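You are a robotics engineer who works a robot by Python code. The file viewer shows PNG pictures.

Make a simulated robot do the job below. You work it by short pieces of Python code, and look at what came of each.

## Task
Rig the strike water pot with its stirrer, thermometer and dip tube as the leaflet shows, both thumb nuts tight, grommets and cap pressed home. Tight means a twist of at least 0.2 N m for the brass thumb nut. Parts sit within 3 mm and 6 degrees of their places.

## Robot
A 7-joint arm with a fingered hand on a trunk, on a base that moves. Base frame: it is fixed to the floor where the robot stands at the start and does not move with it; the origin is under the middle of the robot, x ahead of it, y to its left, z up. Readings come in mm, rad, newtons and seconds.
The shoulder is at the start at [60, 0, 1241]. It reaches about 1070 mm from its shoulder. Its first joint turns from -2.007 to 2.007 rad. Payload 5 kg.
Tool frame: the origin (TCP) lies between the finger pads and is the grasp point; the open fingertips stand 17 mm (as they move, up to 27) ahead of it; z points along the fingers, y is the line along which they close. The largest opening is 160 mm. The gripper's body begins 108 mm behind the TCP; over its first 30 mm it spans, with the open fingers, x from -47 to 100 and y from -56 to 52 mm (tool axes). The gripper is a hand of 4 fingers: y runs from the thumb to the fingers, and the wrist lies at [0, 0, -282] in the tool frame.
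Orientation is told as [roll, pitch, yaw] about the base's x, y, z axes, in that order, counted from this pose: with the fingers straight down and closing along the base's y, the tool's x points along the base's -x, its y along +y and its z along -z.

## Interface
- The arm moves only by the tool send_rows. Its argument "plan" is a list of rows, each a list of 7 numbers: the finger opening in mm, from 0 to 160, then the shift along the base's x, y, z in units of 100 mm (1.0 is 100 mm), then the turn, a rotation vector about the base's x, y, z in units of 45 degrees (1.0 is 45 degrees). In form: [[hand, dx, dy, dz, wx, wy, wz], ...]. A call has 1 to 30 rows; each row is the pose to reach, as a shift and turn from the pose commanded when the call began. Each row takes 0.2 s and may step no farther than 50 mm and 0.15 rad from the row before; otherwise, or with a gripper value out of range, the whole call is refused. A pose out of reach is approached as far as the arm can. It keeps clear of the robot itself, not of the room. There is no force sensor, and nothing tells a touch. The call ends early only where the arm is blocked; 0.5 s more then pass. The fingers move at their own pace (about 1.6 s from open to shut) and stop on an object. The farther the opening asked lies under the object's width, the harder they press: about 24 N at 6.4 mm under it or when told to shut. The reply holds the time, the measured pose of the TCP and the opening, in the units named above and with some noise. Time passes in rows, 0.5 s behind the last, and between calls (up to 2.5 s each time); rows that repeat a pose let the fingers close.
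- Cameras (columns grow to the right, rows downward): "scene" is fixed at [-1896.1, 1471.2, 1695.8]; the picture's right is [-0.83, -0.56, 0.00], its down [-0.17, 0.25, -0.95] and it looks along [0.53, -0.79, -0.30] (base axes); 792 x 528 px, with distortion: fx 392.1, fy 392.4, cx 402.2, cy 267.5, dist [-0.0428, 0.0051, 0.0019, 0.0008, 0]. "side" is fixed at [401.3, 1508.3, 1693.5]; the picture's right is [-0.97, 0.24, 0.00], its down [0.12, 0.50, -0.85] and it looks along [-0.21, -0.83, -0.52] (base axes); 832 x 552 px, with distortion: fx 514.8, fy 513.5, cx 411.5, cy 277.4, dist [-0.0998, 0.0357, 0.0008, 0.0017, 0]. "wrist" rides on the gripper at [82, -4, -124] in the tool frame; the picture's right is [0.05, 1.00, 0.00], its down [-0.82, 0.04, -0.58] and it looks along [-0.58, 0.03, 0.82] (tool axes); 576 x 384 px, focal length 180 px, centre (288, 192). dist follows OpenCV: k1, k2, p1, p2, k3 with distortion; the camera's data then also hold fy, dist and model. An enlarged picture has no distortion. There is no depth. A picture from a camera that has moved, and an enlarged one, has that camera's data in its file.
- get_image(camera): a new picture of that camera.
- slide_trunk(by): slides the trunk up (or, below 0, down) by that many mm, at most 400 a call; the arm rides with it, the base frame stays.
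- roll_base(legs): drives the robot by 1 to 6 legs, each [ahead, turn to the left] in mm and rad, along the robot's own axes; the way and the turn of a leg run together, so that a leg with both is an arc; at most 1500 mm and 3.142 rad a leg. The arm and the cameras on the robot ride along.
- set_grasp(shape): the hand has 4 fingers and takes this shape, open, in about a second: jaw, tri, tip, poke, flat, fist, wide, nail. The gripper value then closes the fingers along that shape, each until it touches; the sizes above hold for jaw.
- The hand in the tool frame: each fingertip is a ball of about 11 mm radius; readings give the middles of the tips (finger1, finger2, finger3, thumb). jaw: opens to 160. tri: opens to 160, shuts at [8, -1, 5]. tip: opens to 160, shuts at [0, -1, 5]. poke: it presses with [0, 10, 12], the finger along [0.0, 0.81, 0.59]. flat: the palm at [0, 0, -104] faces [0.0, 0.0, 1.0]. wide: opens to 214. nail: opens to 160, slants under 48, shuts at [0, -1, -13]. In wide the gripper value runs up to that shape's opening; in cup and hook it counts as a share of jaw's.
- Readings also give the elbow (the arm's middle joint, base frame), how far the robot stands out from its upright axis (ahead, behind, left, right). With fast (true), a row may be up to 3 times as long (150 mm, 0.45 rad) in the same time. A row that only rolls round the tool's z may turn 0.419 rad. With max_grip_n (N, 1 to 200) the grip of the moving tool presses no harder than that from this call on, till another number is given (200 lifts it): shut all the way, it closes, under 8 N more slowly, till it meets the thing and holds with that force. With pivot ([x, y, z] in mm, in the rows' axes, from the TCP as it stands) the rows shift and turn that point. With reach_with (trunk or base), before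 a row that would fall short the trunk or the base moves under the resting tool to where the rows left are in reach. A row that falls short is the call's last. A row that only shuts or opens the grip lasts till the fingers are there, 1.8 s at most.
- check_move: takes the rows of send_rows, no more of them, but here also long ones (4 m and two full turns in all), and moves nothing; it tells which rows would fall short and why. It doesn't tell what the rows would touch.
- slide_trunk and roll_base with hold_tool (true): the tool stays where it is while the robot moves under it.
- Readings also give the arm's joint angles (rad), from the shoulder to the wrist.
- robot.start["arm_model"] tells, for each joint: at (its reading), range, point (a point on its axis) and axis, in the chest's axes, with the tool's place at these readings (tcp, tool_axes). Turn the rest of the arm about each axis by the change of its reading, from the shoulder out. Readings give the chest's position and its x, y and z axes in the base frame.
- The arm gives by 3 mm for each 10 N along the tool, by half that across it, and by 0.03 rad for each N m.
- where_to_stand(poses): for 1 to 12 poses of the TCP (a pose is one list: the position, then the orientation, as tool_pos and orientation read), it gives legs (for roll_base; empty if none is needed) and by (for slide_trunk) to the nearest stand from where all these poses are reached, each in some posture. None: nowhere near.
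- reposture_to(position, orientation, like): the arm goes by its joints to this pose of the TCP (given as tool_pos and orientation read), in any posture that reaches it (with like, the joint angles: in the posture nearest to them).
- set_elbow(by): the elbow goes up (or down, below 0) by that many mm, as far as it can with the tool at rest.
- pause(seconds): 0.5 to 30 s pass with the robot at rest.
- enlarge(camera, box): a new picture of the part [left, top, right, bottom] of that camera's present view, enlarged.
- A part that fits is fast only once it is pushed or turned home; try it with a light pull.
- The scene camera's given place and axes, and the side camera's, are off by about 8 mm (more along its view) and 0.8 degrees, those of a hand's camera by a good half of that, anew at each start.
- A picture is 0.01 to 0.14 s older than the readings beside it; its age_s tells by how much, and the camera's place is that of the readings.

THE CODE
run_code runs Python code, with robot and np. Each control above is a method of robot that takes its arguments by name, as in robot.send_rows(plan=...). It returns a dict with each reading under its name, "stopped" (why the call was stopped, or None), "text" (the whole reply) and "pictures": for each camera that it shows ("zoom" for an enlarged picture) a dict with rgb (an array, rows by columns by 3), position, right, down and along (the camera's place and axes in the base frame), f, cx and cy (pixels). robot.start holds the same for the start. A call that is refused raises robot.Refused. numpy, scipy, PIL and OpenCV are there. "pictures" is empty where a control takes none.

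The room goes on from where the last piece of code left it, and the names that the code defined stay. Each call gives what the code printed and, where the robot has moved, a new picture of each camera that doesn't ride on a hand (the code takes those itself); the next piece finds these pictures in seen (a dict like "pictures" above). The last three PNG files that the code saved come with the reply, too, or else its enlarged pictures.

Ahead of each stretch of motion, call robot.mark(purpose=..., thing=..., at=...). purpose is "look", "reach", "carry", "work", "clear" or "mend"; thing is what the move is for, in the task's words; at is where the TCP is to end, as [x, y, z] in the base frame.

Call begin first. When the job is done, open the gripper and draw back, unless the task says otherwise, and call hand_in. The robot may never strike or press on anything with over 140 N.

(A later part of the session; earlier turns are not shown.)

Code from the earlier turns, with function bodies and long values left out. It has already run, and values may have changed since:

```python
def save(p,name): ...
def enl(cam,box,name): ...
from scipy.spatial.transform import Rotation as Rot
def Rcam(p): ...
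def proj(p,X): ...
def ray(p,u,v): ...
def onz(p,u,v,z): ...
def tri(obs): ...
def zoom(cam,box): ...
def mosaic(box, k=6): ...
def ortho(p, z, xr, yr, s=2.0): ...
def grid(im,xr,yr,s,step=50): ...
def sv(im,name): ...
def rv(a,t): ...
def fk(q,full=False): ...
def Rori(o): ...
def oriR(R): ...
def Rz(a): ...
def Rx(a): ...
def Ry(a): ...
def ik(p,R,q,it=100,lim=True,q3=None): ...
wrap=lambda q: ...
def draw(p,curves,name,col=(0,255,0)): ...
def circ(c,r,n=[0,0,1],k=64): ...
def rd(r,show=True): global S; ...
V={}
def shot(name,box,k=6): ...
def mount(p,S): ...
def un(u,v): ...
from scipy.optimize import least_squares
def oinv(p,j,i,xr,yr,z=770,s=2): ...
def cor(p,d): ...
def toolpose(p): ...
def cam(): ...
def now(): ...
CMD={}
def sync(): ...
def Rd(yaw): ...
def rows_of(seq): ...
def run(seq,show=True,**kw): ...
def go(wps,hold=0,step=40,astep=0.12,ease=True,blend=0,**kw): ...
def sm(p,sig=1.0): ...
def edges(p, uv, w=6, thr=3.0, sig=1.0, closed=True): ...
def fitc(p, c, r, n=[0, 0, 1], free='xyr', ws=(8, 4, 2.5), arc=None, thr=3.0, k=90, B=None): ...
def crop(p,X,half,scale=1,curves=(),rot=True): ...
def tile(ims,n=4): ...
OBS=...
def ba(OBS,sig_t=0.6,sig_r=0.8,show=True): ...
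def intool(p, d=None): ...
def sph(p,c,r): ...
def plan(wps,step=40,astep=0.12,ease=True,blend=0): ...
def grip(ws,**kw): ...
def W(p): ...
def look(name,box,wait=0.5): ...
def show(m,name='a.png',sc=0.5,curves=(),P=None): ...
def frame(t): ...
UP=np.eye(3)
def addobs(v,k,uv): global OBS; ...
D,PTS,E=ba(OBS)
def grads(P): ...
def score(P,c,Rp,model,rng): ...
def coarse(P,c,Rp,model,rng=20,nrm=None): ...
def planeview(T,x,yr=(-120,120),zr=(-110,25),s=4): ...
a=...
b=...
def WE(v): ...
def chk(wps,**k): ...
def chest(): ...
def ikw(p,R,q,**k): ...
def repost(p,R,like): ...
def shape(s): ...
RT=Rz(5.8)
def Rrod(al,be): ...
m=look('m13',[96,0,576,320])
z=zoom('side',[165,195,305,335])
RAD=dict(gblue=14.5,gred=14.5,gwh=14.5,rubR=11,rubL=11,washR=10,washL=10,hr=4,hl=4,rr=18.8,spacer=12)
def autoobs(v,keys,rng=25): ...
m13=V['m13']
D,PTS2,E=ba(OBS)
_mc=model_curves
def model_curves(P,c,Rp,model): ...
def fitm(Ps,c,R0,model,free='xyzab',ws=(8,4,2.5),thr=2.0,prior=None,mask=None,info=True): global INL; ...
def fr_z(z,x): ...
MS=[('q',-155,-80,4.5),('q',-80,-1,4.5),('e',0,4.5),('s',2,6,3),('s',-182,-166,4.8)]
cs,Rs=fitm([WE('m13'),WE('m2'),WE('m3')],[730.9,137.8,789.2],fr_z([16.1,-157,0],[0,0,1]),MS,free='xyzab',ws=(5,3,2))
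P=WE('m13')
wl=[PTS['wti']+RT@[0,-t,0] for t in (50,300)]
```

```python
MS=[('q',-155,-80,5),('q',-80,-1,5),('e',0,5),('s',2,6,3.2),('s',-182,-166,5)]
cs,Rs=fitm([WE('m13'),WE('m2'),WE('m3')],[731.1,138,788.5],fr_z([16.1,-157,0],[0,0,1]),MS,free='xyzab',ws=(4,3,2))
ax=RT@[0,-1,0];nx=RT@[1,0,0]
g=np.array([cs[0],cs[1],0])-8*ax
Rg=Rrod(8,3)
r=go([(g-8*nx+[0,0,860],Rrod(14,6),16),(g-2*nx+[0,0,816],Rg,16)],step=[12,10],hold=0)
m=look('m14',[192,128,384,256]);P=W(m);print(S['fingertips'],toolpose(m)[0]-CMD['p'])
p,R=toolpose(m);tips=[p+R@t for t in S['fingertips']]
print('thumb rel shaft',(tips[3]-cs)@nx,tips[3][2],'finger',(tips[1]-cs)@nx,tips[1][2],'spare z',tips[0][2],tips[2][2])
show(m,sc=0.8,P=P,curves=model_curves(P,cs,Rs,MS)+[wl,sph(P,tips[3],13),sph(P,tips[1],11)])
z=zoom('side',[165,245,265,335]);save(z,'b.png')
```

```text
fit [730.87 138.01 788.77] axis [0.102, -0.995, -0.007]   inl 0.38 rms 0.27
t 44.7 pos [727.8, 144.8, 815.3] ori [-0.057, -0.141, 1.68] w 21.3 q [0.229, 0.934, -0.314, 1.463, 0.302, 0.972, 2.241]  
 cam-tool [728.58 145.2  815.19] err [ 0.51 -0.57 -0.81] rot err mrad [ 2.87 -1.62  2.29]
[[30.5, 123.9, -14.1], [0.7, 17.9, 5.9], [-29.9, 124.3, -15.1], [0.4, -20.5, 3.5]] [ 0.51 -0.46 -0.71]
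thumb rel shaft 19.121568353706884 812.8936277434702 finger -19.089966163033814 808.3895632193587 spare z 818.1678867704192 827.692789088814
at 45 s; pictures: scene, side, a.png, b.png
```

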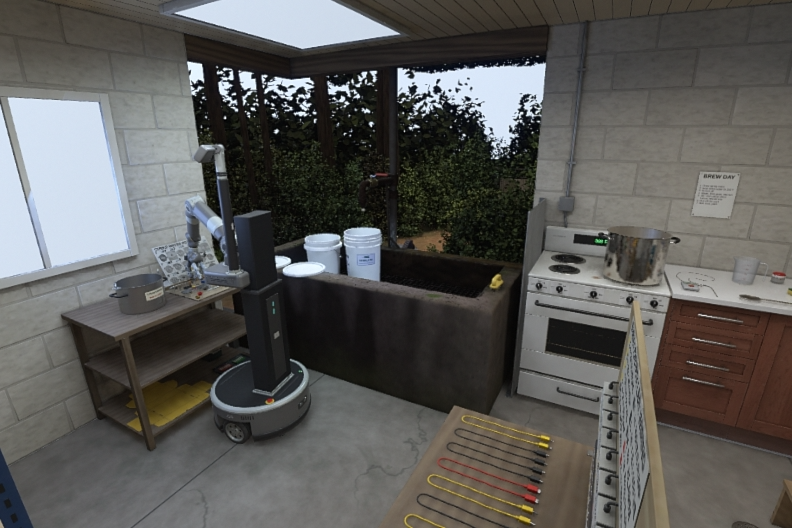

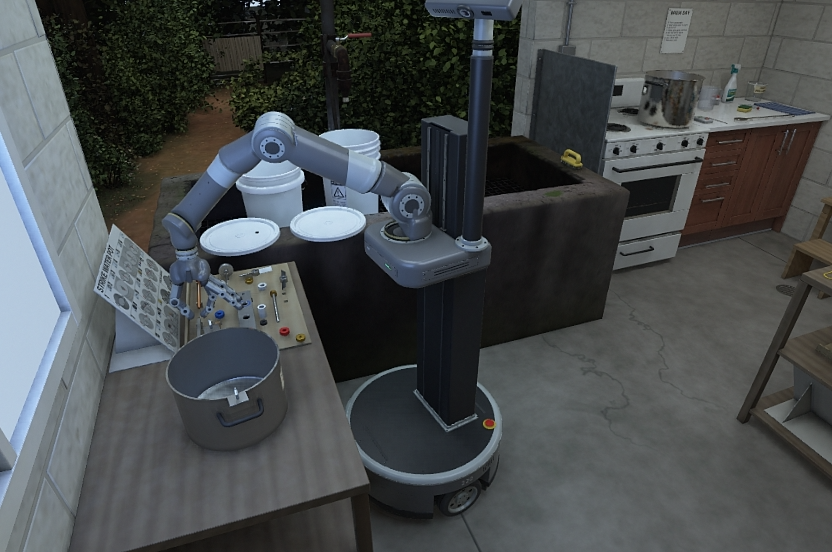

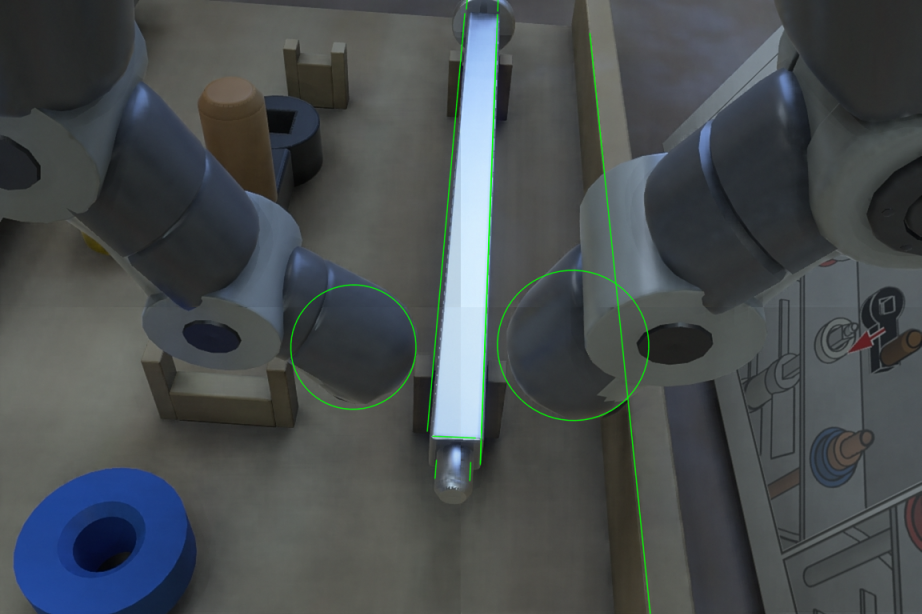

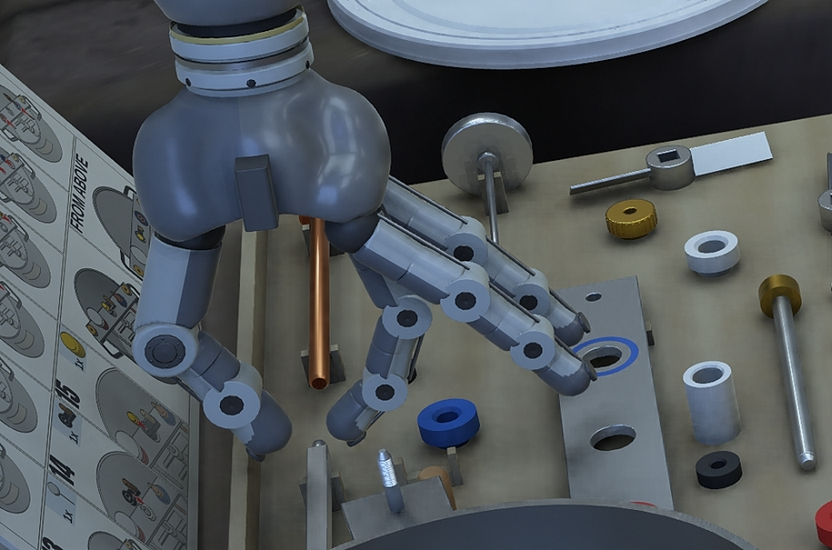

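```python
r=run([(g-2.5*nx+[0,0,809],Rg,16),(g-2.5*nx+[0,0,803],Rg,16),(g-1.8*nx+[0,0,799.5],Rg,12),(g-1.2*nx+[0,0,797],Rg,12)]);print(r['fingertips'])
r=grip([0,0],max_grip_n=8);print(r['fingertips'])
m=look('m15',[192,128,384,256]);P=W(m);print(S['fingertips'],S['width'])
def tipsw(m):
    p,R=toolpose(m);return np.array([p+R@t for t in m['S']['fingertips']])
tips=tipsw(m);print('thumb',(tips[3]-cs)@Rs,'finger',(tips[1]-cs)@Rs,'spare z',tips[0][2],tips[2][2])
show(m,sc=0.7,P=P,curves=model_curves(P,cs,Rs,MS)+[wl])
```

```text
t 46.5 pos [728.5, 145.7, 797.7] ori [-0.057, -0.141, 1.68] w 12.3 q [0.244, 0.96, -0.29, 1.456, 0.304, 0.939, 2.251]  
 cam-tool [728.5  146.5  797.47] err [-0.37  0.65  0.47] rot err mrad [ 3.69 -1.47  0.88]
[[30.1, 120.0, -9.9], [-0.3, 16.3, 5.8], [-30.4, 120.8, -9.9], [0.0, -18.8, 4.7]]
t 47.8 pos [728.3, 145.8, 798.0] ori [-0.049, -0.142, 1.68] w 7.4 q [0.241, 0.963, -0.295, 1.45, 0.298, 0.949, 2.255]  
 cam-tool [729.28 145.95 797.79] err [0.41 0.1  0.79] rot err mrad [1.46 3.07 1.03]
[[29.7, 109.6, -3.4], [0.0, 13.1, 6.2], [-29.5, 107.7, -3.3], [0.4, -16.1, 3.7]]
[[30.1, 106.5, -1.1], [0.0, 13.1, 6.2], [-29.3, 96.2, 3.6], [0.4, -16.1, 3.7]] 7.1
thumb [  4.8  -14.63  -7.86] finger [ 2.4  14.58 -8.62] spare z 789.3444414606934 793.464482078746
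at 48 s; pictures: scene, side, a.png
```

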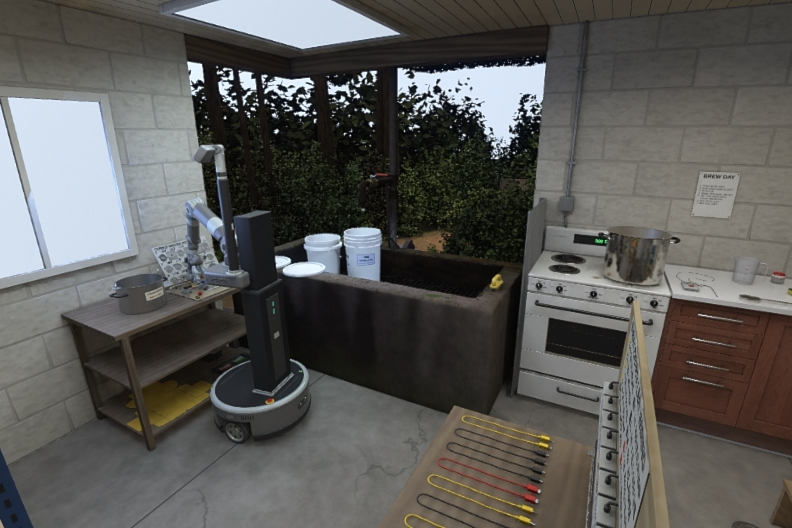

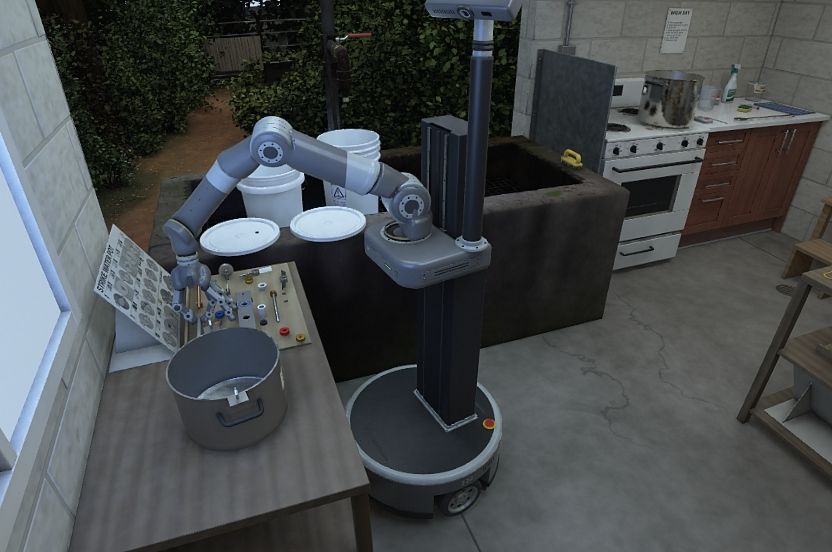

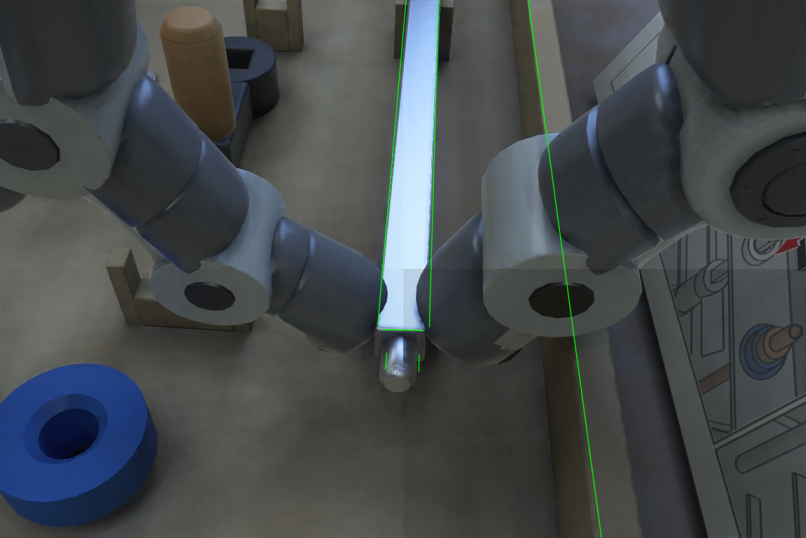

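```python
z=zoom('side',[165,255,285,335]);save(z,'b.png')
m=shot('m15b',[288,0,576,256]);P=W(m)
bar=[PTS[k] for k in('c1','c2','c4','c3','c1')]
show(m,sc=0.5,P=P,curves=[np.linspace(bar[i],bar[i+1],30)[[j for j in range(30) if (np.linspace(bar[i],bar[i+1],30)[j]-P['position'])@P['along']>20]] for i in (1,3)]+[circ(PTS['rr'],18.8),circ(PTS['gblue'],14.5)])
print(tips)
```

```text
[[625.55 104.96 789.34]
 [715.4  145.07 790.56]
 [629.61 165.15 793.46]
 [744.38 147.26 794.29]]
at 48 s; pictures: b.png, a.png
```

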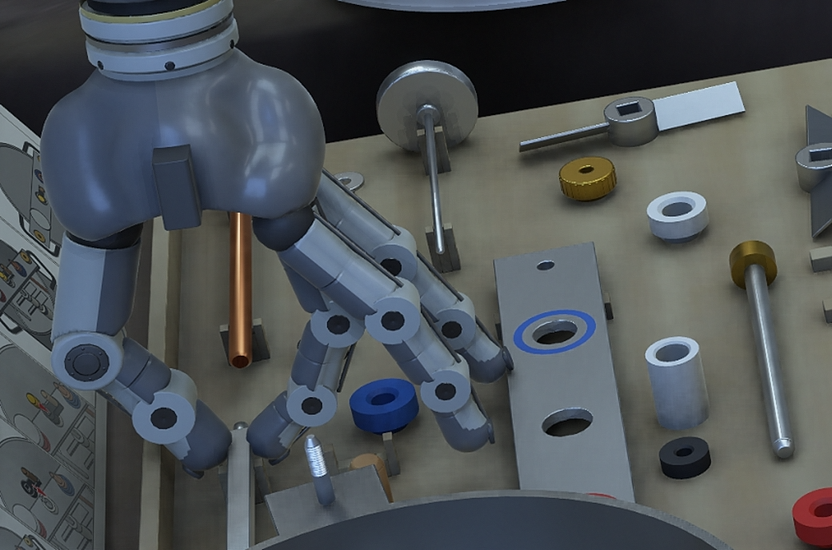

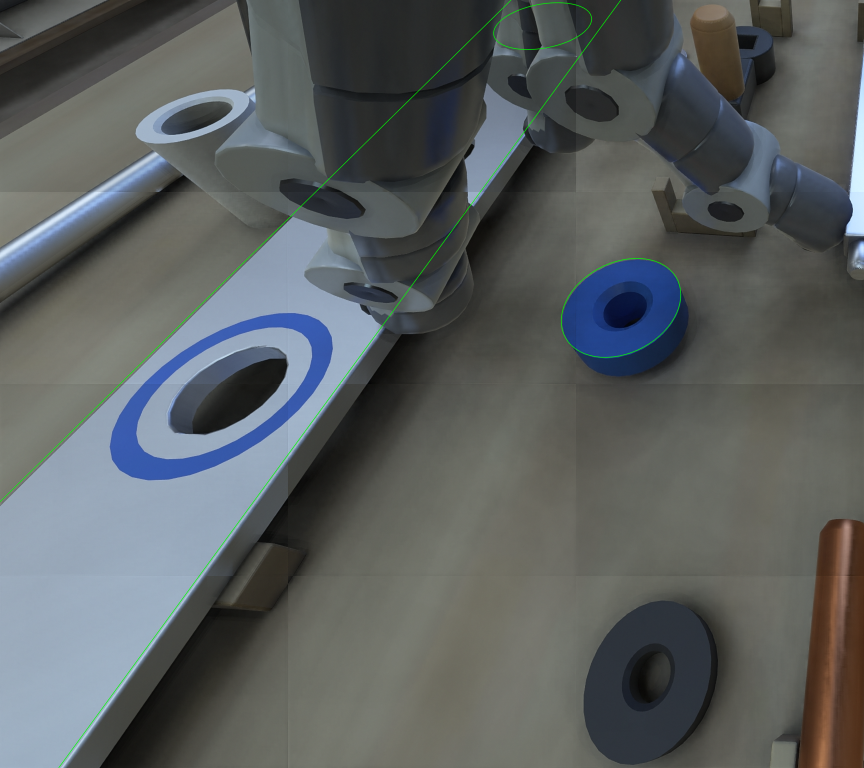

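```python
robot.mark(purpose='carry',thing='stirrer shaft',at=[606,537,965])
g0=CMD['p'].copy();EZ=np.array([0,0,1.])
def arc1(th): t=np.radians(th);return g0-ax*132*(1-np.cos(t))+EZ*132*np.sin(t)+1.0*nx*min(1,th/8)
r=run([(arc1(t),Rg,0) for t in (1.5,4,7.5,11.5,15,17)]);print(r['fingertips'])
m=look('m16',[192,128,384,384]);P=W(m);tips=tipsw(m)
pc=(tips[1]+tips[3])/2
def rodguess(P,pc,R0,d,model,ths,rng=8):
    best=None
    for th in ths:
        Rr=rv(nx,np.radians(-th))@R0;c=pc+d*Rr[:,2];s,dd=score(P,c,Rr,model,rng)
        if best is None or s>best[0]: best=(s,th,c,Rr,dd)
    print('guess',best[0],best[1],best[4]);return best[2],best[3]
Rr=rv(nx,np.radians(-17))@Rs;c=pc+8*Rr[:,2]-3.5*Rr[:,0]
show(m,sc=0.55,P=P,curves=model_curves(P,c,Rr,MS+[('c',-158,10,'all')]))
z=zoom('side',[165,255,285,335]);save(z,'b.png')
```

```text
t 49.9 pos [729.2, 151.9, 836.7] ori [-0.058, -0.142, 1.68] w 7.0 q [0.216, 0.894, -0.316, 1.473, 0.271, 0.997, 2.262]  
 cam-tool [727.98 151.94 835.82] err [-1.3   0.26  0.23] rot err mrad [ 2.24 -1.9   0.53]
[[30.0, 102.3, 2.0], [0.0, 13.1, 6.2], [-30.1, 94.6, 4.5], [0.4, -16.1, 3.7]]
at 50 s; pictures: scene, side, a.png, b.png
```

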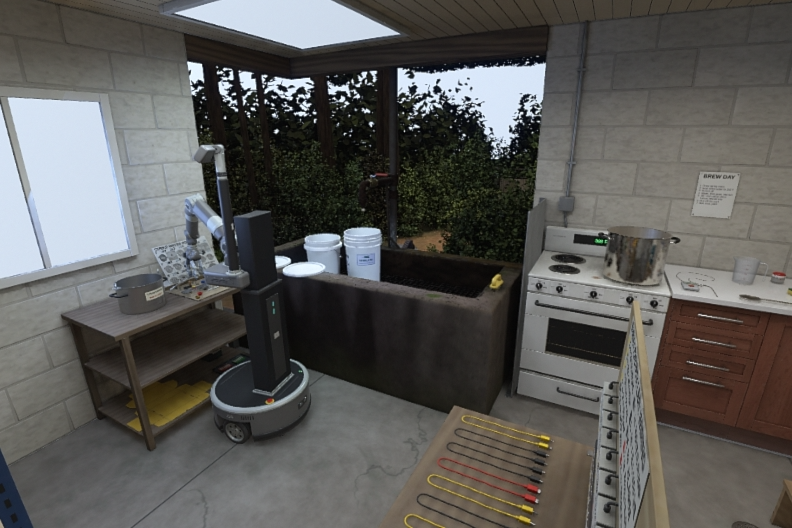

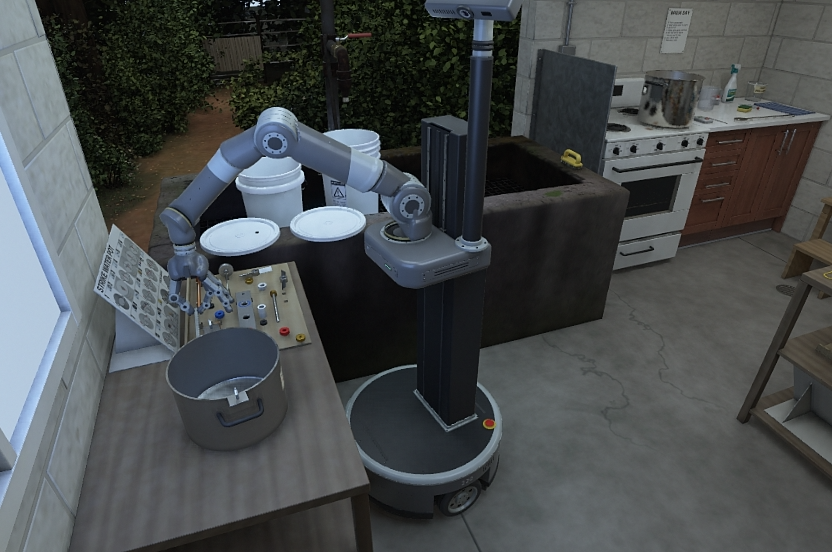

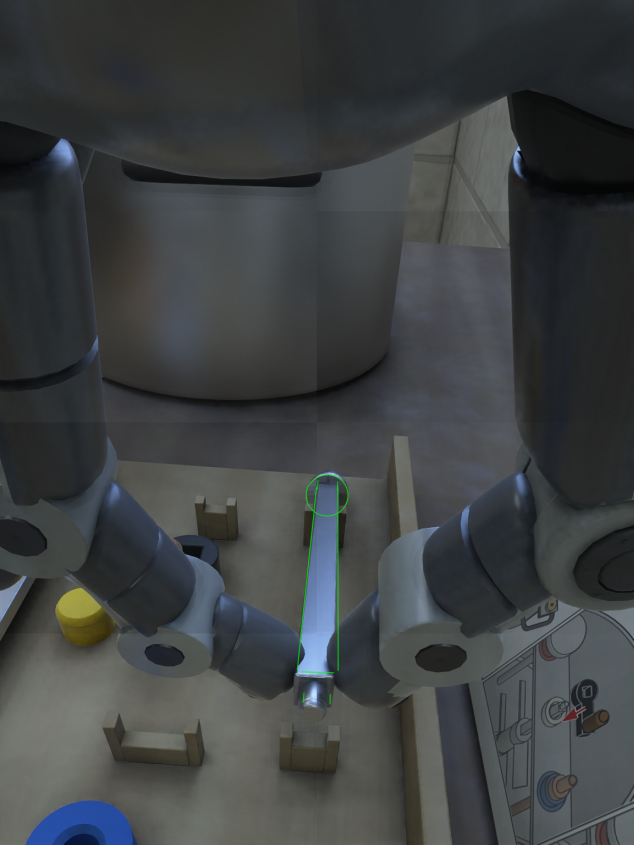

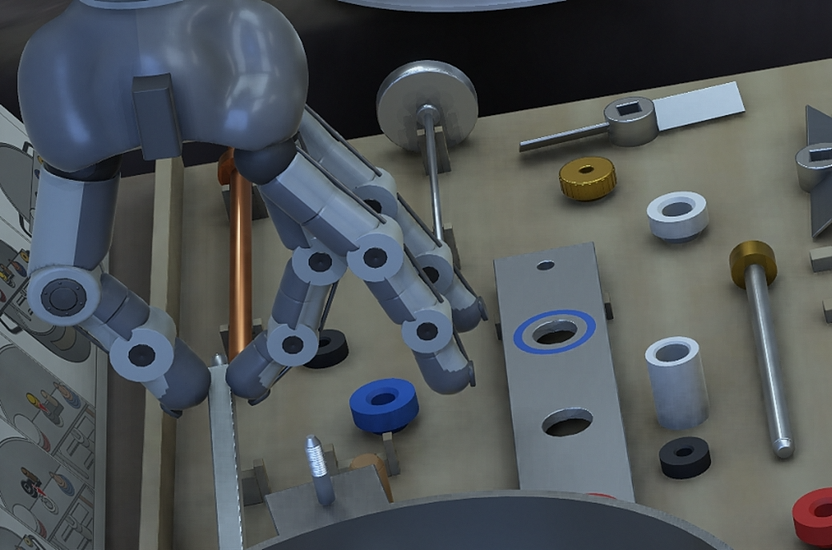

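```python
MS2=[('q',-155,-80,5),('q',-80,-22,5),('l',(5,-4,0),(5,4,0)),('s',2,7,3.2),('c',-158,10,'all')]
c1,R1=fitm(P,c,Rr,MS2,free='xyzab',ws=(6,4,2.5),prior=[.5,.5,.3,1,1,1]);print('pinch in shaft frame',(pc-c1)@R1)
foot=c1-186*R1[:,2];print('foot',foot)
g1=CMD['p'].copy();off=g1-pc
piv=np.array([foot[0],foot[1],773.0]);v0=pc-piv
def arc2(dth): return piv+rv(nx,np.radians(-dth))@v0+off
r=run([(arc2(t),Rg,0) for t in (2,5,9,14,19,24,29,33,36,38)]);print(r['fingertips'])
m=look('m17',[192,64,384,256]);P=W(m);tips=tipsw(m);pc=(tips[1]+tips[3])/2
Rr=rv(nx,np.radians(-38))@R1;c=pc+8*Rr[:,2]-3.5*Rr[:,0]
show(m,sc=0.6,P=P,curves=model_curves(P,c,Rr,MS2))
z=zoom('scene',[155,245,225,305]);save(z,'b.png')
```

```text
fit [729.47 153.71 816.86] axis [0.093, -0.964, 0.248]   inl 0.39 rms 0.37
pinch in shaft frame [13.2  -0.92  4.6 ]
foot [712.11 333.04 770.64]
t 52.8 pos [720.9, 224.3, 935.3] ori [-0.058, -0.142, 1.678] w 1.1 q [0.063, 0.719, -0.365, 1.513, 0.168, 1.131, 2.389]  
 cam-tool [722.76 225.07 934.52] err [ 0.96 -0.27 -0.46] rot err mrad [ 4.32 -3.56  0.64]
[[30.0, 113.0, -6.2], [0.2, 7.9, 5.0], [-30.6, 112.0, -4.9], [-0.1, -11.6, 2.9]]
at 54 s; pictures: scene, side, a.png, b.png
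```

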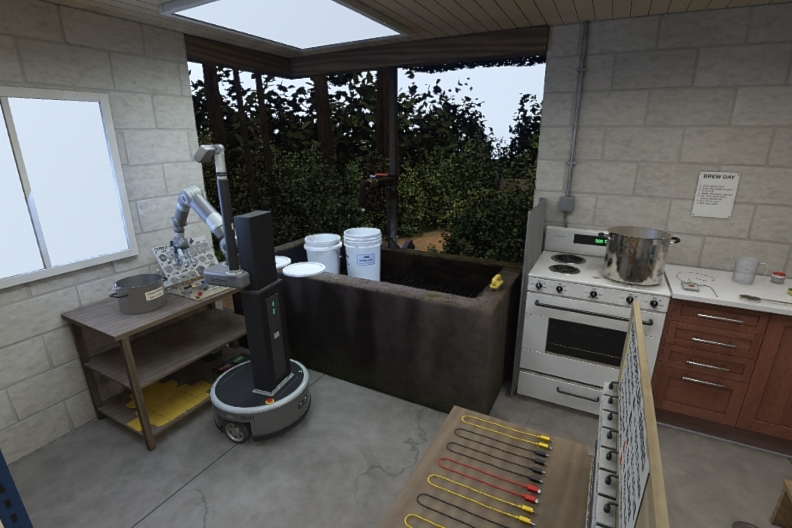

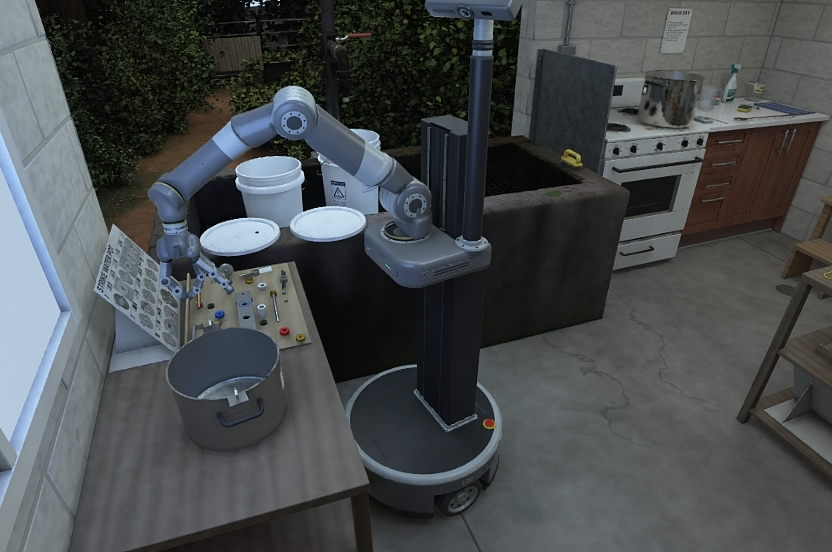

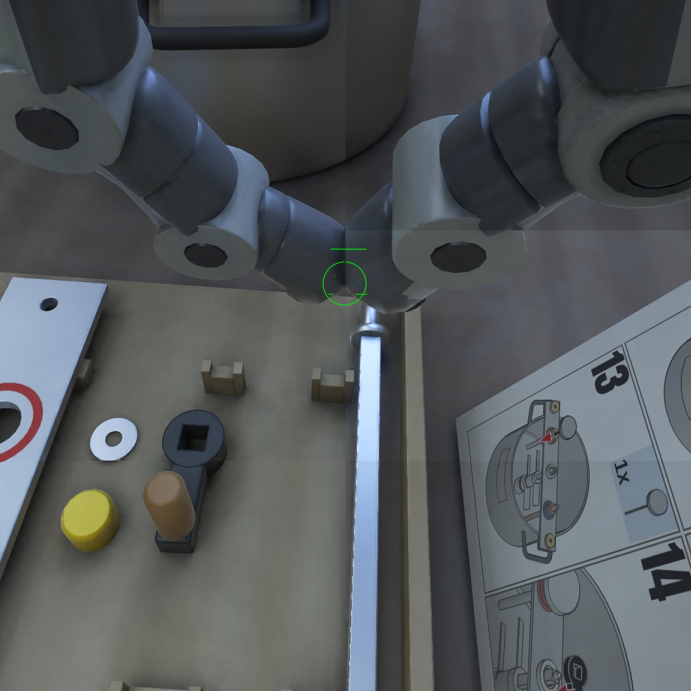

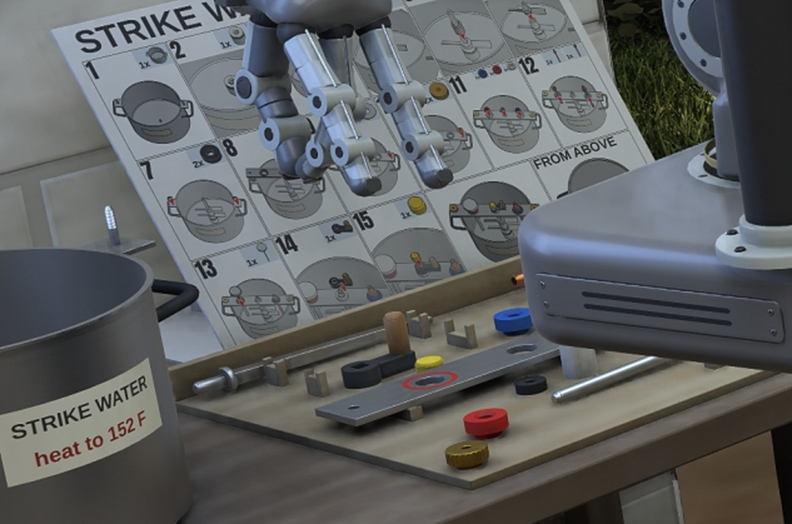

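```python
m=shot('m17b',[192,0,384,192]);P=W(m)
sv(grid(ortho(P,778,(680,780),(100,360),5),(680,780),(100,360),5,20),'a.png')
z=zoom('side',[180,295,240,335]);save(z,'b.png')
P16=W(V['m16']);t16=tipsw(V['m16']);P15=W(V['m15']);t15=tipsw(V['m15'])
sv(np.hstack([crop(P15,(t15[1]+t15[3])/2,150,2),crop(P16,(t16[1]+t16[3])/2,150,2)]),'c.png')
```

```text
at 54 s; pictures: a.png, b.png, c.png
```

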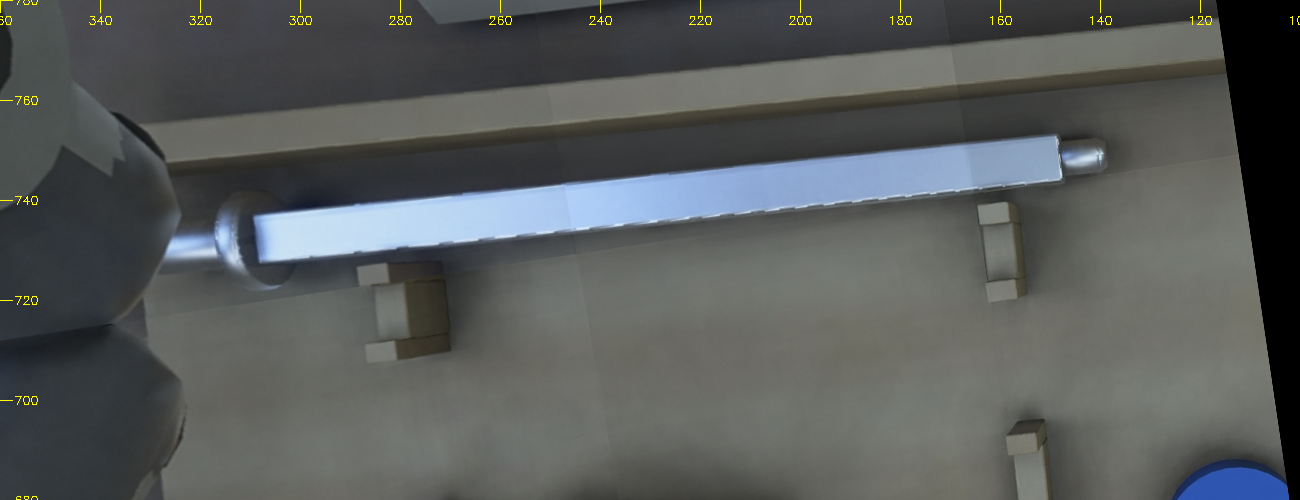

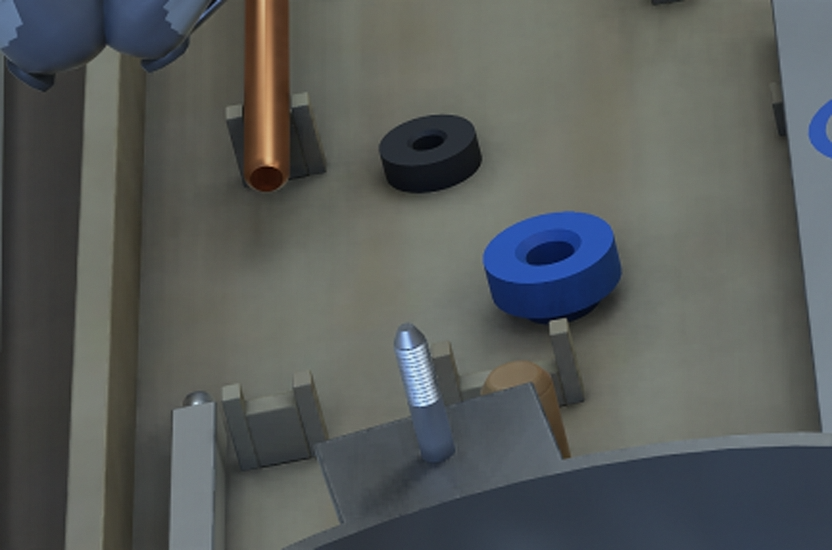

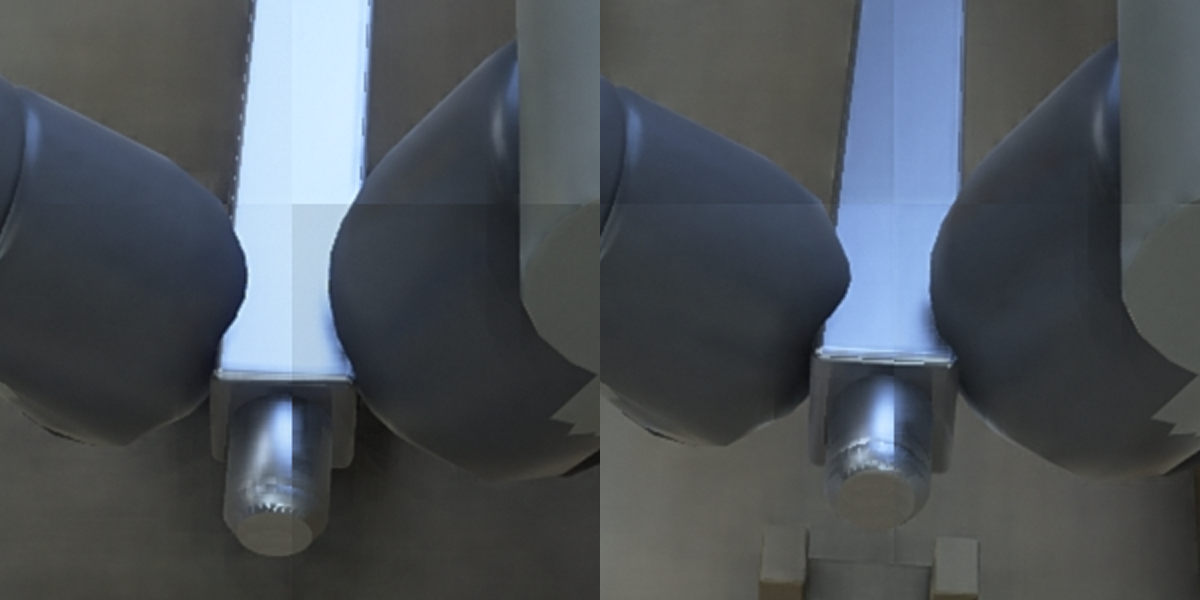

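```python
ZB=768.6;ZT=762.6
def lerp(x,xs,ys):
    ys=np.array(ys,float);xs=np.array(xs,float);i=int(np.clip(np.searchsorted(xs,x)-1,0,len(xs)-2));return ys[i]+(ys[i+1]-ys[i])*(x-xs[i])/(xs[i+1]-xs[i])
def handpts(w,sh='jaw',spare=(124,-14.5)):
    o=[]
    def chain(nm,x,js,rs):
        for k in range(len(js)-1):
            a,b=np.array(js[k],float),np.array(js[k+1],float);n=int(np.linalg.norm(b-a)/5)+2
            for t in np.linspace(0,1,n): q=a+(b-a)*t;o.append((x,q[0],q[1],rs[k]+(rs[k+1]-rs[k])*t,nm))
    y=w/2+10.5
    f=lerp(y,[25,44,90],[[58.5,-51,43.5,-13],[68,-55.5,59,-16],[73,-58,85,-21]])
    t=lerp(y+2,[27,46.5,93],[[-64,-49,-38,-17],[-73,-56,-54,-20],[-71,-56,-88,-19]])
    for nm,x in(('f1',30),('f2',0),('f3',-30)):
        if sh=='jaw' or x==0: chain(nm,x,[(30,-108),f[:2],f[2:],(y,6)],[13,12,11,11])
        else:
            js=lerp(spare[0],[90,124],[[73,-58,85,-21],[75,-63,104,-35]]);chain(nm,x,[(30,-108),js[:2],js[2:],spare],[13,12,11,11])
    chain('th',0,[(-35,-108),t[:2],t[2:],(-y-2,4)],[15,15,13,12])
    for x in np.linspace(-27,27,4):
        for yy in np.linspace(-36,32,5):
            for z in(-128,-145): o.append((x,yy,z,20,'body'))
    for z in(-132,-142,-152): o.append((-54,0,z,9,'box'))
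    for x in(55,70,86):
        for yy in(-10,2): o.append((x,yy,-126,15 if x>80 else 8,'cam'))
    for z in np.arange(-175,-300,-15): o.append((0,0,z,38 if z>-240 else 48,'wrist'))
    return np.array([q[:3] for q in o],float),np.array([q[3] for q in o],float),[q[4] for q in o]
def sd_box(c,h,R=np.eye(3)):
    def f(X):
        q=np.abs((X-c)@R)-h;return np.linalg.norm(np.maximum(q,0),axis=1)+np.minimum(q.max(1),0)
    c=np.array(c,float);h=np.array(h,float);return f
def sd_cyl(c,r,z0,z1,ri=None):
    def f(X):
        d=np.hypot(X[:,0]-c[0],X[:,1]-c[1]);a=d-r if ri is None else np.maximum(d-r,ri-d);b=np.maximum(z0-X[:,2],X[:,2]-z1)
        return np.hypot(np.maximum(a,0),np.maximum(b,0))+np.minimum(np.maximum(a,b),0)
    return f
def sd_cap(a,b,r):
    a=np.array(a,float);b=np.array(b,float)
    def f(X): t=np.clip((X-a)@(b-a)/((b-a)@(b-a)),0,1);return np.linalg.norm(X-a-t[:,None]*(b-a),axis=1)-r
    return f
POT=np.array([606.7,536.6,0]);ZR=931.2
U=np.array([POT[0]-PTS['studL'][0],POT[1]-PTS['studL'][1],0]);print(np.linalg.norm(U),PTS['studL']);U/=np.linalg.norm(U);VV=np.cross(EZ,U);RP=np.stack([U,VV,EZ],1)
bc=PTS['bc'].copy();bc[2]=0
ENV=dict(table=sd_box(bc+RT@[250,0,ZT-15],[280,800,15],RT),board=sd_box(bc+RT@[172,-250,ZB-3],[172,250,3],RT),
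 rail=sd_box(np.r_[PTS['wti'][:2],0]+RT@[3.7,-250,ZB+12.5],[3.7,250,12.5],RT),pot=sd_cyl(POT,123.6,ZT,ZR,119.5),
 bar=sd_box((PTS['hl']+PTS['hr'])/2-[0,0,3],[23.5,154,3],RT),
 crA=sd_box([729.3,158.7,ZB+10],[10,2.7,10],RT),crB=sd_box([717.2,278,ZB+10],[10,2.7,10],RT),
 crC=sd_box([681,151,ZB+10],[17,2.7,10],RT),crD=sd_box([669,270.5,ZB+10],[10,2.7,10],RT),
 crank=sd_cap([663.2,241,ZB+6],[666,203,ZB+6],10),knob=sd_cyl([665.5,210],8,ZB,812),cap=sd_cyl(PTS['cap'],10.5,ZB,782),
 spacer=sd_cyl(PTS['spacer'],12,ZB,804.5),therm=sd_cap([652,5,791],[668,-140,791],2.5),dial=sd_cap([668,-140,791],[669,-152,791],23),
 dip=sd_cap([737,71,788.6],[759,-140,788.6],5.5),well=sd_cap([496,185,774],[506,30,779],6),wellc=sd_cyl([507,27],13,ZB,790))
for k,r_,z in(('gblue',14.5,784.5),('gred',14.5,784.5),('gwh',14.5,784.5),('nutF',14,782.3),('nutN',14,782.3),('rubL',11,776.6),('rubR',11,776.6),('padA',13,784),('padB',13,784)): ENV[k]=sd_cyl(PTS[k],r_,ZB,z)
ENV['bladeA']=sd_cap(PTS['padA']+[0,53,-8],PTS['padA']+[0,-53,-8],8);ENV['bladeB']=sd_cap(PTS['padB']+[52,10,-8],PTS['padB']+[-52,-10,-8],8)
HC=[]
for s,nm in((1,'R'),(-1,'L')):
    h=[POT+s*a*U+b*VV+[0,0,897] for a,b in((114,45),(161,45),(161,-45),(114,-45))];HC.append(np.array(h))
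    for i in range(3): ENV['handle%s%d'%(nm,i)]=sd_cap(h[i],h[i+1],5.5)
    ENV['tab'+nm]=sd_box(POT+s*137*U+[0,0,ZR-1.5],[15,20,1.5],RP);ENV['stud'+nm]=sd_cyl(POT+s*139.5*U,3,ZR,960.5)
Rl=RT@Ry(32);ENV['leaflet']=sd_box(np.array([800,65,770])+Rl@[0,0,140],[3,220,140],Rl)
def clear(seq,sh='jaw',skip=(),top=4,spare=(124,-14.5),w=None):
    best={}
    for i,(p,R,ww) in enumerate(seq):
        X,r,nm=handpts(ww if w is None else w,sh,spare);X=p+X@R.T
        for k,f in ENV.items():
            if k in skip: continue
            d=f(X)-r
            for part in set(nm):
                dd=d[[n==part for n in nm]].min()
                if (part,k) not in best or dd<best[(part,k)][0]: best[(part,k)]=(dd,i)
    o=sorted(best.items(),key=lambda t:t[1][0])[:top];print('  clear:',', '.join('%s-%s %.1f@%d'%(a,b,d,i) for (a,b),(d,i) in o));return o[0][1][0]
P=WE('m13');P2=WE('m2')
lf=np.array([np.array([800,65,770])+Rl@[0,y,z] for y,z in((220,0),(220,280),(0,280),(0,0),(220,0))])
sv(np.hstack([crop(P,POT+[40,-130,880],300,1,[np.linspace(h[i],h[i+1],5) for h in HC for i in range(3)]),crop(P2,POT+[40,-160,880],600,.5,[np.linspace(h[i],h[i+1],5) for h in HC for i in range(3)]+[lf])]),'a.png')
P=W(V['m17b'])
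def o2w(P,j,i,z): return onz(P,*oinv(P,j,i,(680,780),(100,360),778,5),z)
sA=o2w(P,1058,158,778.4);sB=o2w(P,258,239,783.4);print(sA,sB,np.linalg.norm(sA-sB),(PTS['wti']-sA)@nx,(PTS['wti']-sB)@nx)
```

```text
139.79412675090967 [569.51 671.36 960.21]
[748.28 148.25 778.4 ] [732.12 304.66 783.4 ] 157.3182306639562 14.528853248651792 14.801926201900725
at 54 s; pictures: a.png
```

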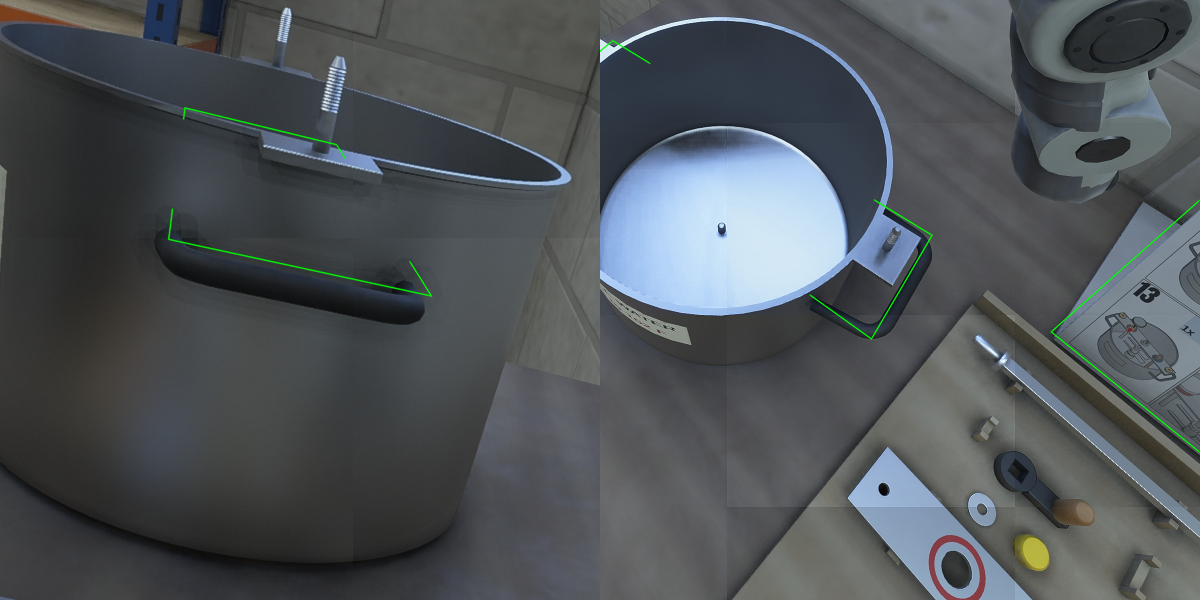

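```python
for s,nm in((1,'R'),(-1,'L')):
    h=[POT+s*a*U+b*VV+[0,0,888] for a,b in((114,45),(162,45),(162,-45),(114,-45))]
    for i in range(3): ENV['handle%s%d'%(nm,i)]=sd_cap(h[i],h[i+1],5.5)
ay=-ax
def Rrod(al,be,yaw=0): return Rz(yaw)@RT@Ry(-be)@Rx(al)@Rd(90)
TH=np.array([0,-22.5,3.7])
def push(s,dz=0):
    # s: slide of the collar; thumb ball 9.7 mm behind the collar's face
    z=np.interp(s,[0,33,42,115],[795.0,795.0,790.3,789.5])+dz
    lat=np.interp(s,[0,48,65],[-2,-2.5,0])
    R=Rrod(np.interp(s,[0,115],[12,30]),np.interp(s,[0,50,115],[0,0,-5]),np.interp(s,[20,115],[0,28]))
    B=np.r_[sB[:2],0]+(s-9.7)*ay+lat*nx+z*EZ
    return (B-R@TH,R,20)
seq=[push(-4,30),push(-4,12)]+[push(s) for s in np.arange(-4,116,7)]
for i in (0,1,2,6,9,12,15,19): print(i,end='');clear([seq[i]],'tip')
# the pinch at the middle
G=np.r_[sB[:2],0]+(115-66.6)*ay
print(G)
for al,be in((12,-5),(15,-6),(20,-8)):
    R=Rrod(al,be);p=G+[0,0,776]-R@[0,-1,5]
    clear([(p,R,10)],'tip',top=6);clear([(p,R,10)],'tip',spare=(96,3.6),top=6)
```

```text
0  clear: th-rail 23.4@0, th-crB 25.5@0, f2-crD 26.8@0, f2-crB 28.4@0
1  clear: th-crB 8.8@0, th-rail 9.3@0, f2-crD 11.9@0, f2-crB 14.5@0
2  clear: th-crB -0.0@0, th-rail 2.7@0, f2-crD 4.3@0, f2-crB 9.1@0
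6  clear: th-rail 2.8@0, f1-bar 9.0@0, f2-board 13.2@0, th-board 14.1@0
9  clear: th-rail -0.1@0, f1-bar 2.3@0, f2-board 8.5@0, th-board 9.4@0
12  clear: f1-bar 3.2@0, th-rail 8.5@0, f2-board 12.4@0, th-table 15.2@0
15  clear: f1-bar 7.4@0, th-table 14.9@0, f2-table 16.3@0, f1-board 20.9@0
19  clear: f3-handleR1 11.5@0, th-table 14.6@0, cam-leaflet 15.9@0, f3-handleR0 16.5@0
[727.23 352.81   0.  ]
  clear: th-rail -1.3@0, th-table 0.9@0, th-board 2.6@0, f2-table 2.9@0, f2-board 4.5@0, f1-bar 8.0@0
  clear: th-rail -1.3@0, f1-board 0.0@0, th-table 0.9@0, th-board 2.6@0, f2-table 2.9@0, f2-board 4.5@0
  clear: th-rail -1.9@0, th-table 0.6@0, th-board 2.5@0, f2-table 3.2@0, f2-board 4.7@0, f1-bar 8.5@0
  clear: th-rail -1.9@0, f1-board 0.2@0, th-table 0.6@0, th-board 2.5@0, f2-table 3.2@0, f2-board 4.7@0
  clear: th-rail -2.8@0, th-table 0.0@0, th-board 2.1@0, f2-table 3.8@0, f2-board 5.1@0, f1-bar 9.8@0
  clear: th-rail -2.8@0, th-table 0.0@0, f1-board 1.0@0, th-board 2.1@0, f2-table 3.8@0, f2-board 5.1@0
at 54 s; pictures: none, as the robot has not moved
```

```python
def push(s,dz=0):
    z=np.interp(s,[0,33,44,119],[795.2,795.2,790.5,789.5])+dz
    lat=np.interp(s,[0,48,68],[-1.5,-2.7,0])
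    R=Rrod(np.interp(s,[0,119],[8,30]),np.interp(s,[0,45,119],[0,-1,-5]),np.interp(s,[20,119],[0,25]))
    B=np.r_[sB[:2],0]+(s-9.7)*ay+lat*nx+z*EZ
    return (B-R@TH,R,20)
robot.mark(purpose='mend',thing='stirrer shaft (slide it out from behind the rail)',at=push(119)[0].tolist())
r=go([push(-2.5,45),push(-2.5,12)],step=[30,12],max_grip_n=200)
m=look('m18',[192,128,384,256],0);P=W(m);tips=tipsw(m);print(tips, (tips[3]-sB)@RT)
show(m,sc=0.6)
```

```text
t 55.6 pos [711.0, 290.3, 809.0] ori [0.004, -0.137, 1.673] w 20.2 q [-0.003, 0.923, -0.3, 1.503, 0.274, 0.953, 2.501]  
 cam-tool [709.73 291.83 809.37] err [ 0.2   2.25 -1.49] rot err mrad [-2.13  1.1   2.64]
[[590.39 248.5  818.51]
 [688.66 290.39 803.95]
 [587.14 307.7  825.39]
 [731.74 294.72 805.79]] [-1.38 -9.85 22.39]
at 56 s; pictures: scene, side, a.png
```

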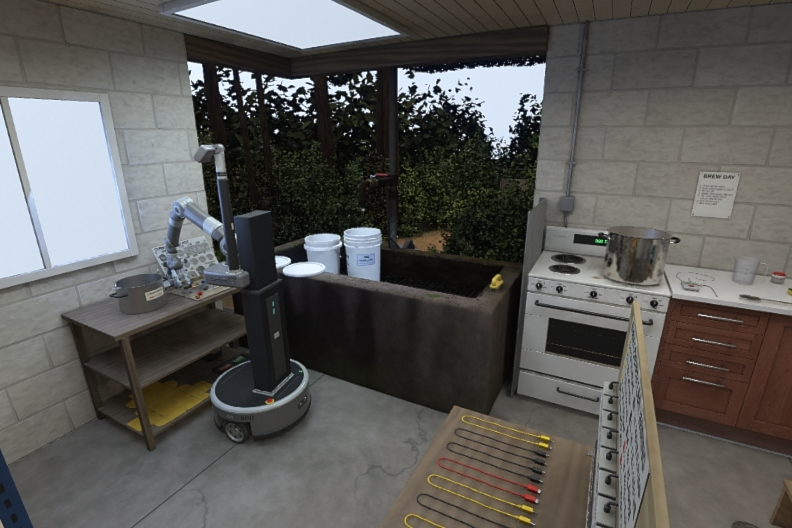

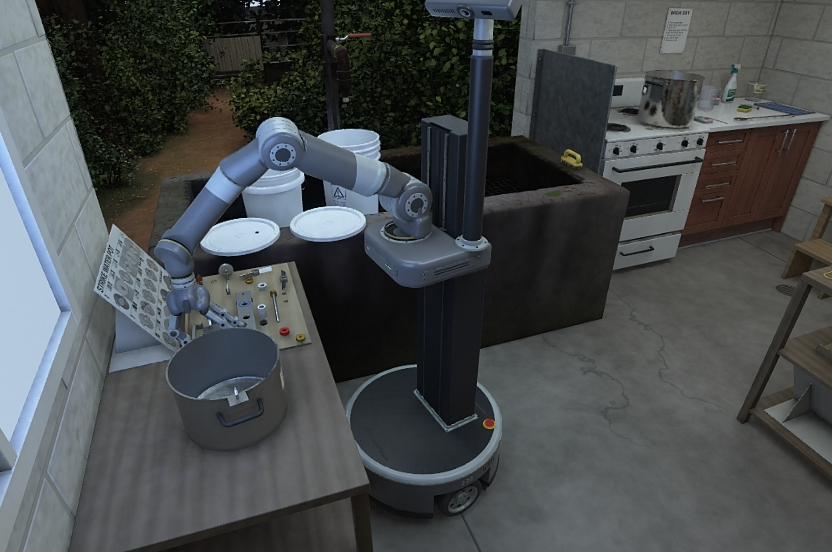

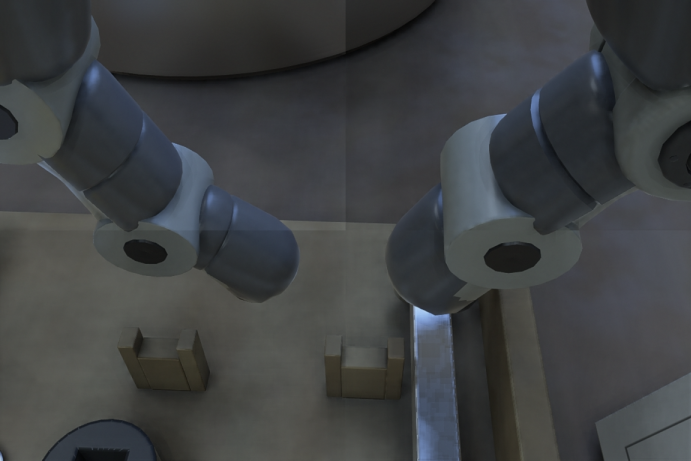

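```python
r=run([push(-3.5,6),push(-3.5,2),push(-3,0)]+[push(s) for s in (0,5,12,20,28,35,41,47,54,60)]);print(r['fingertips'])
m=look('m19',[192,64,384,256],0);P=W(m);tips=tipsw(m);print((tips[3]-sB)@RT)
sv(grid(ortho(P,778,(680,780),(180,440),4),(680,780),(180,440),4,20),'a.png')
z=zoom('scene',[150,270,200,305]);save(z,'b.png')
```

```text
t 58.7 pos [705.6, 347.4, 796.9] ori [0.031, -0.334, 1.836] w 19.7 q [0.089, 1.002, -0.159, 1.384, 0.279, 1.101, 2.281]  
 cam-tool [704.8  348.25 796.49] err [0.03 0.96 2.  ] rot err mrad [ 1.54 -1.68 -2.79]
[[29.2, 123.2, -13.1], [0.0, 21.1, 5.5], [-29.8, 124.9, -14.4], [-0.1, -22.2, 3.6]]
[-1.24 51.2   9.07]
at 59 s; pictures: scene, side, a.png, b.png
```

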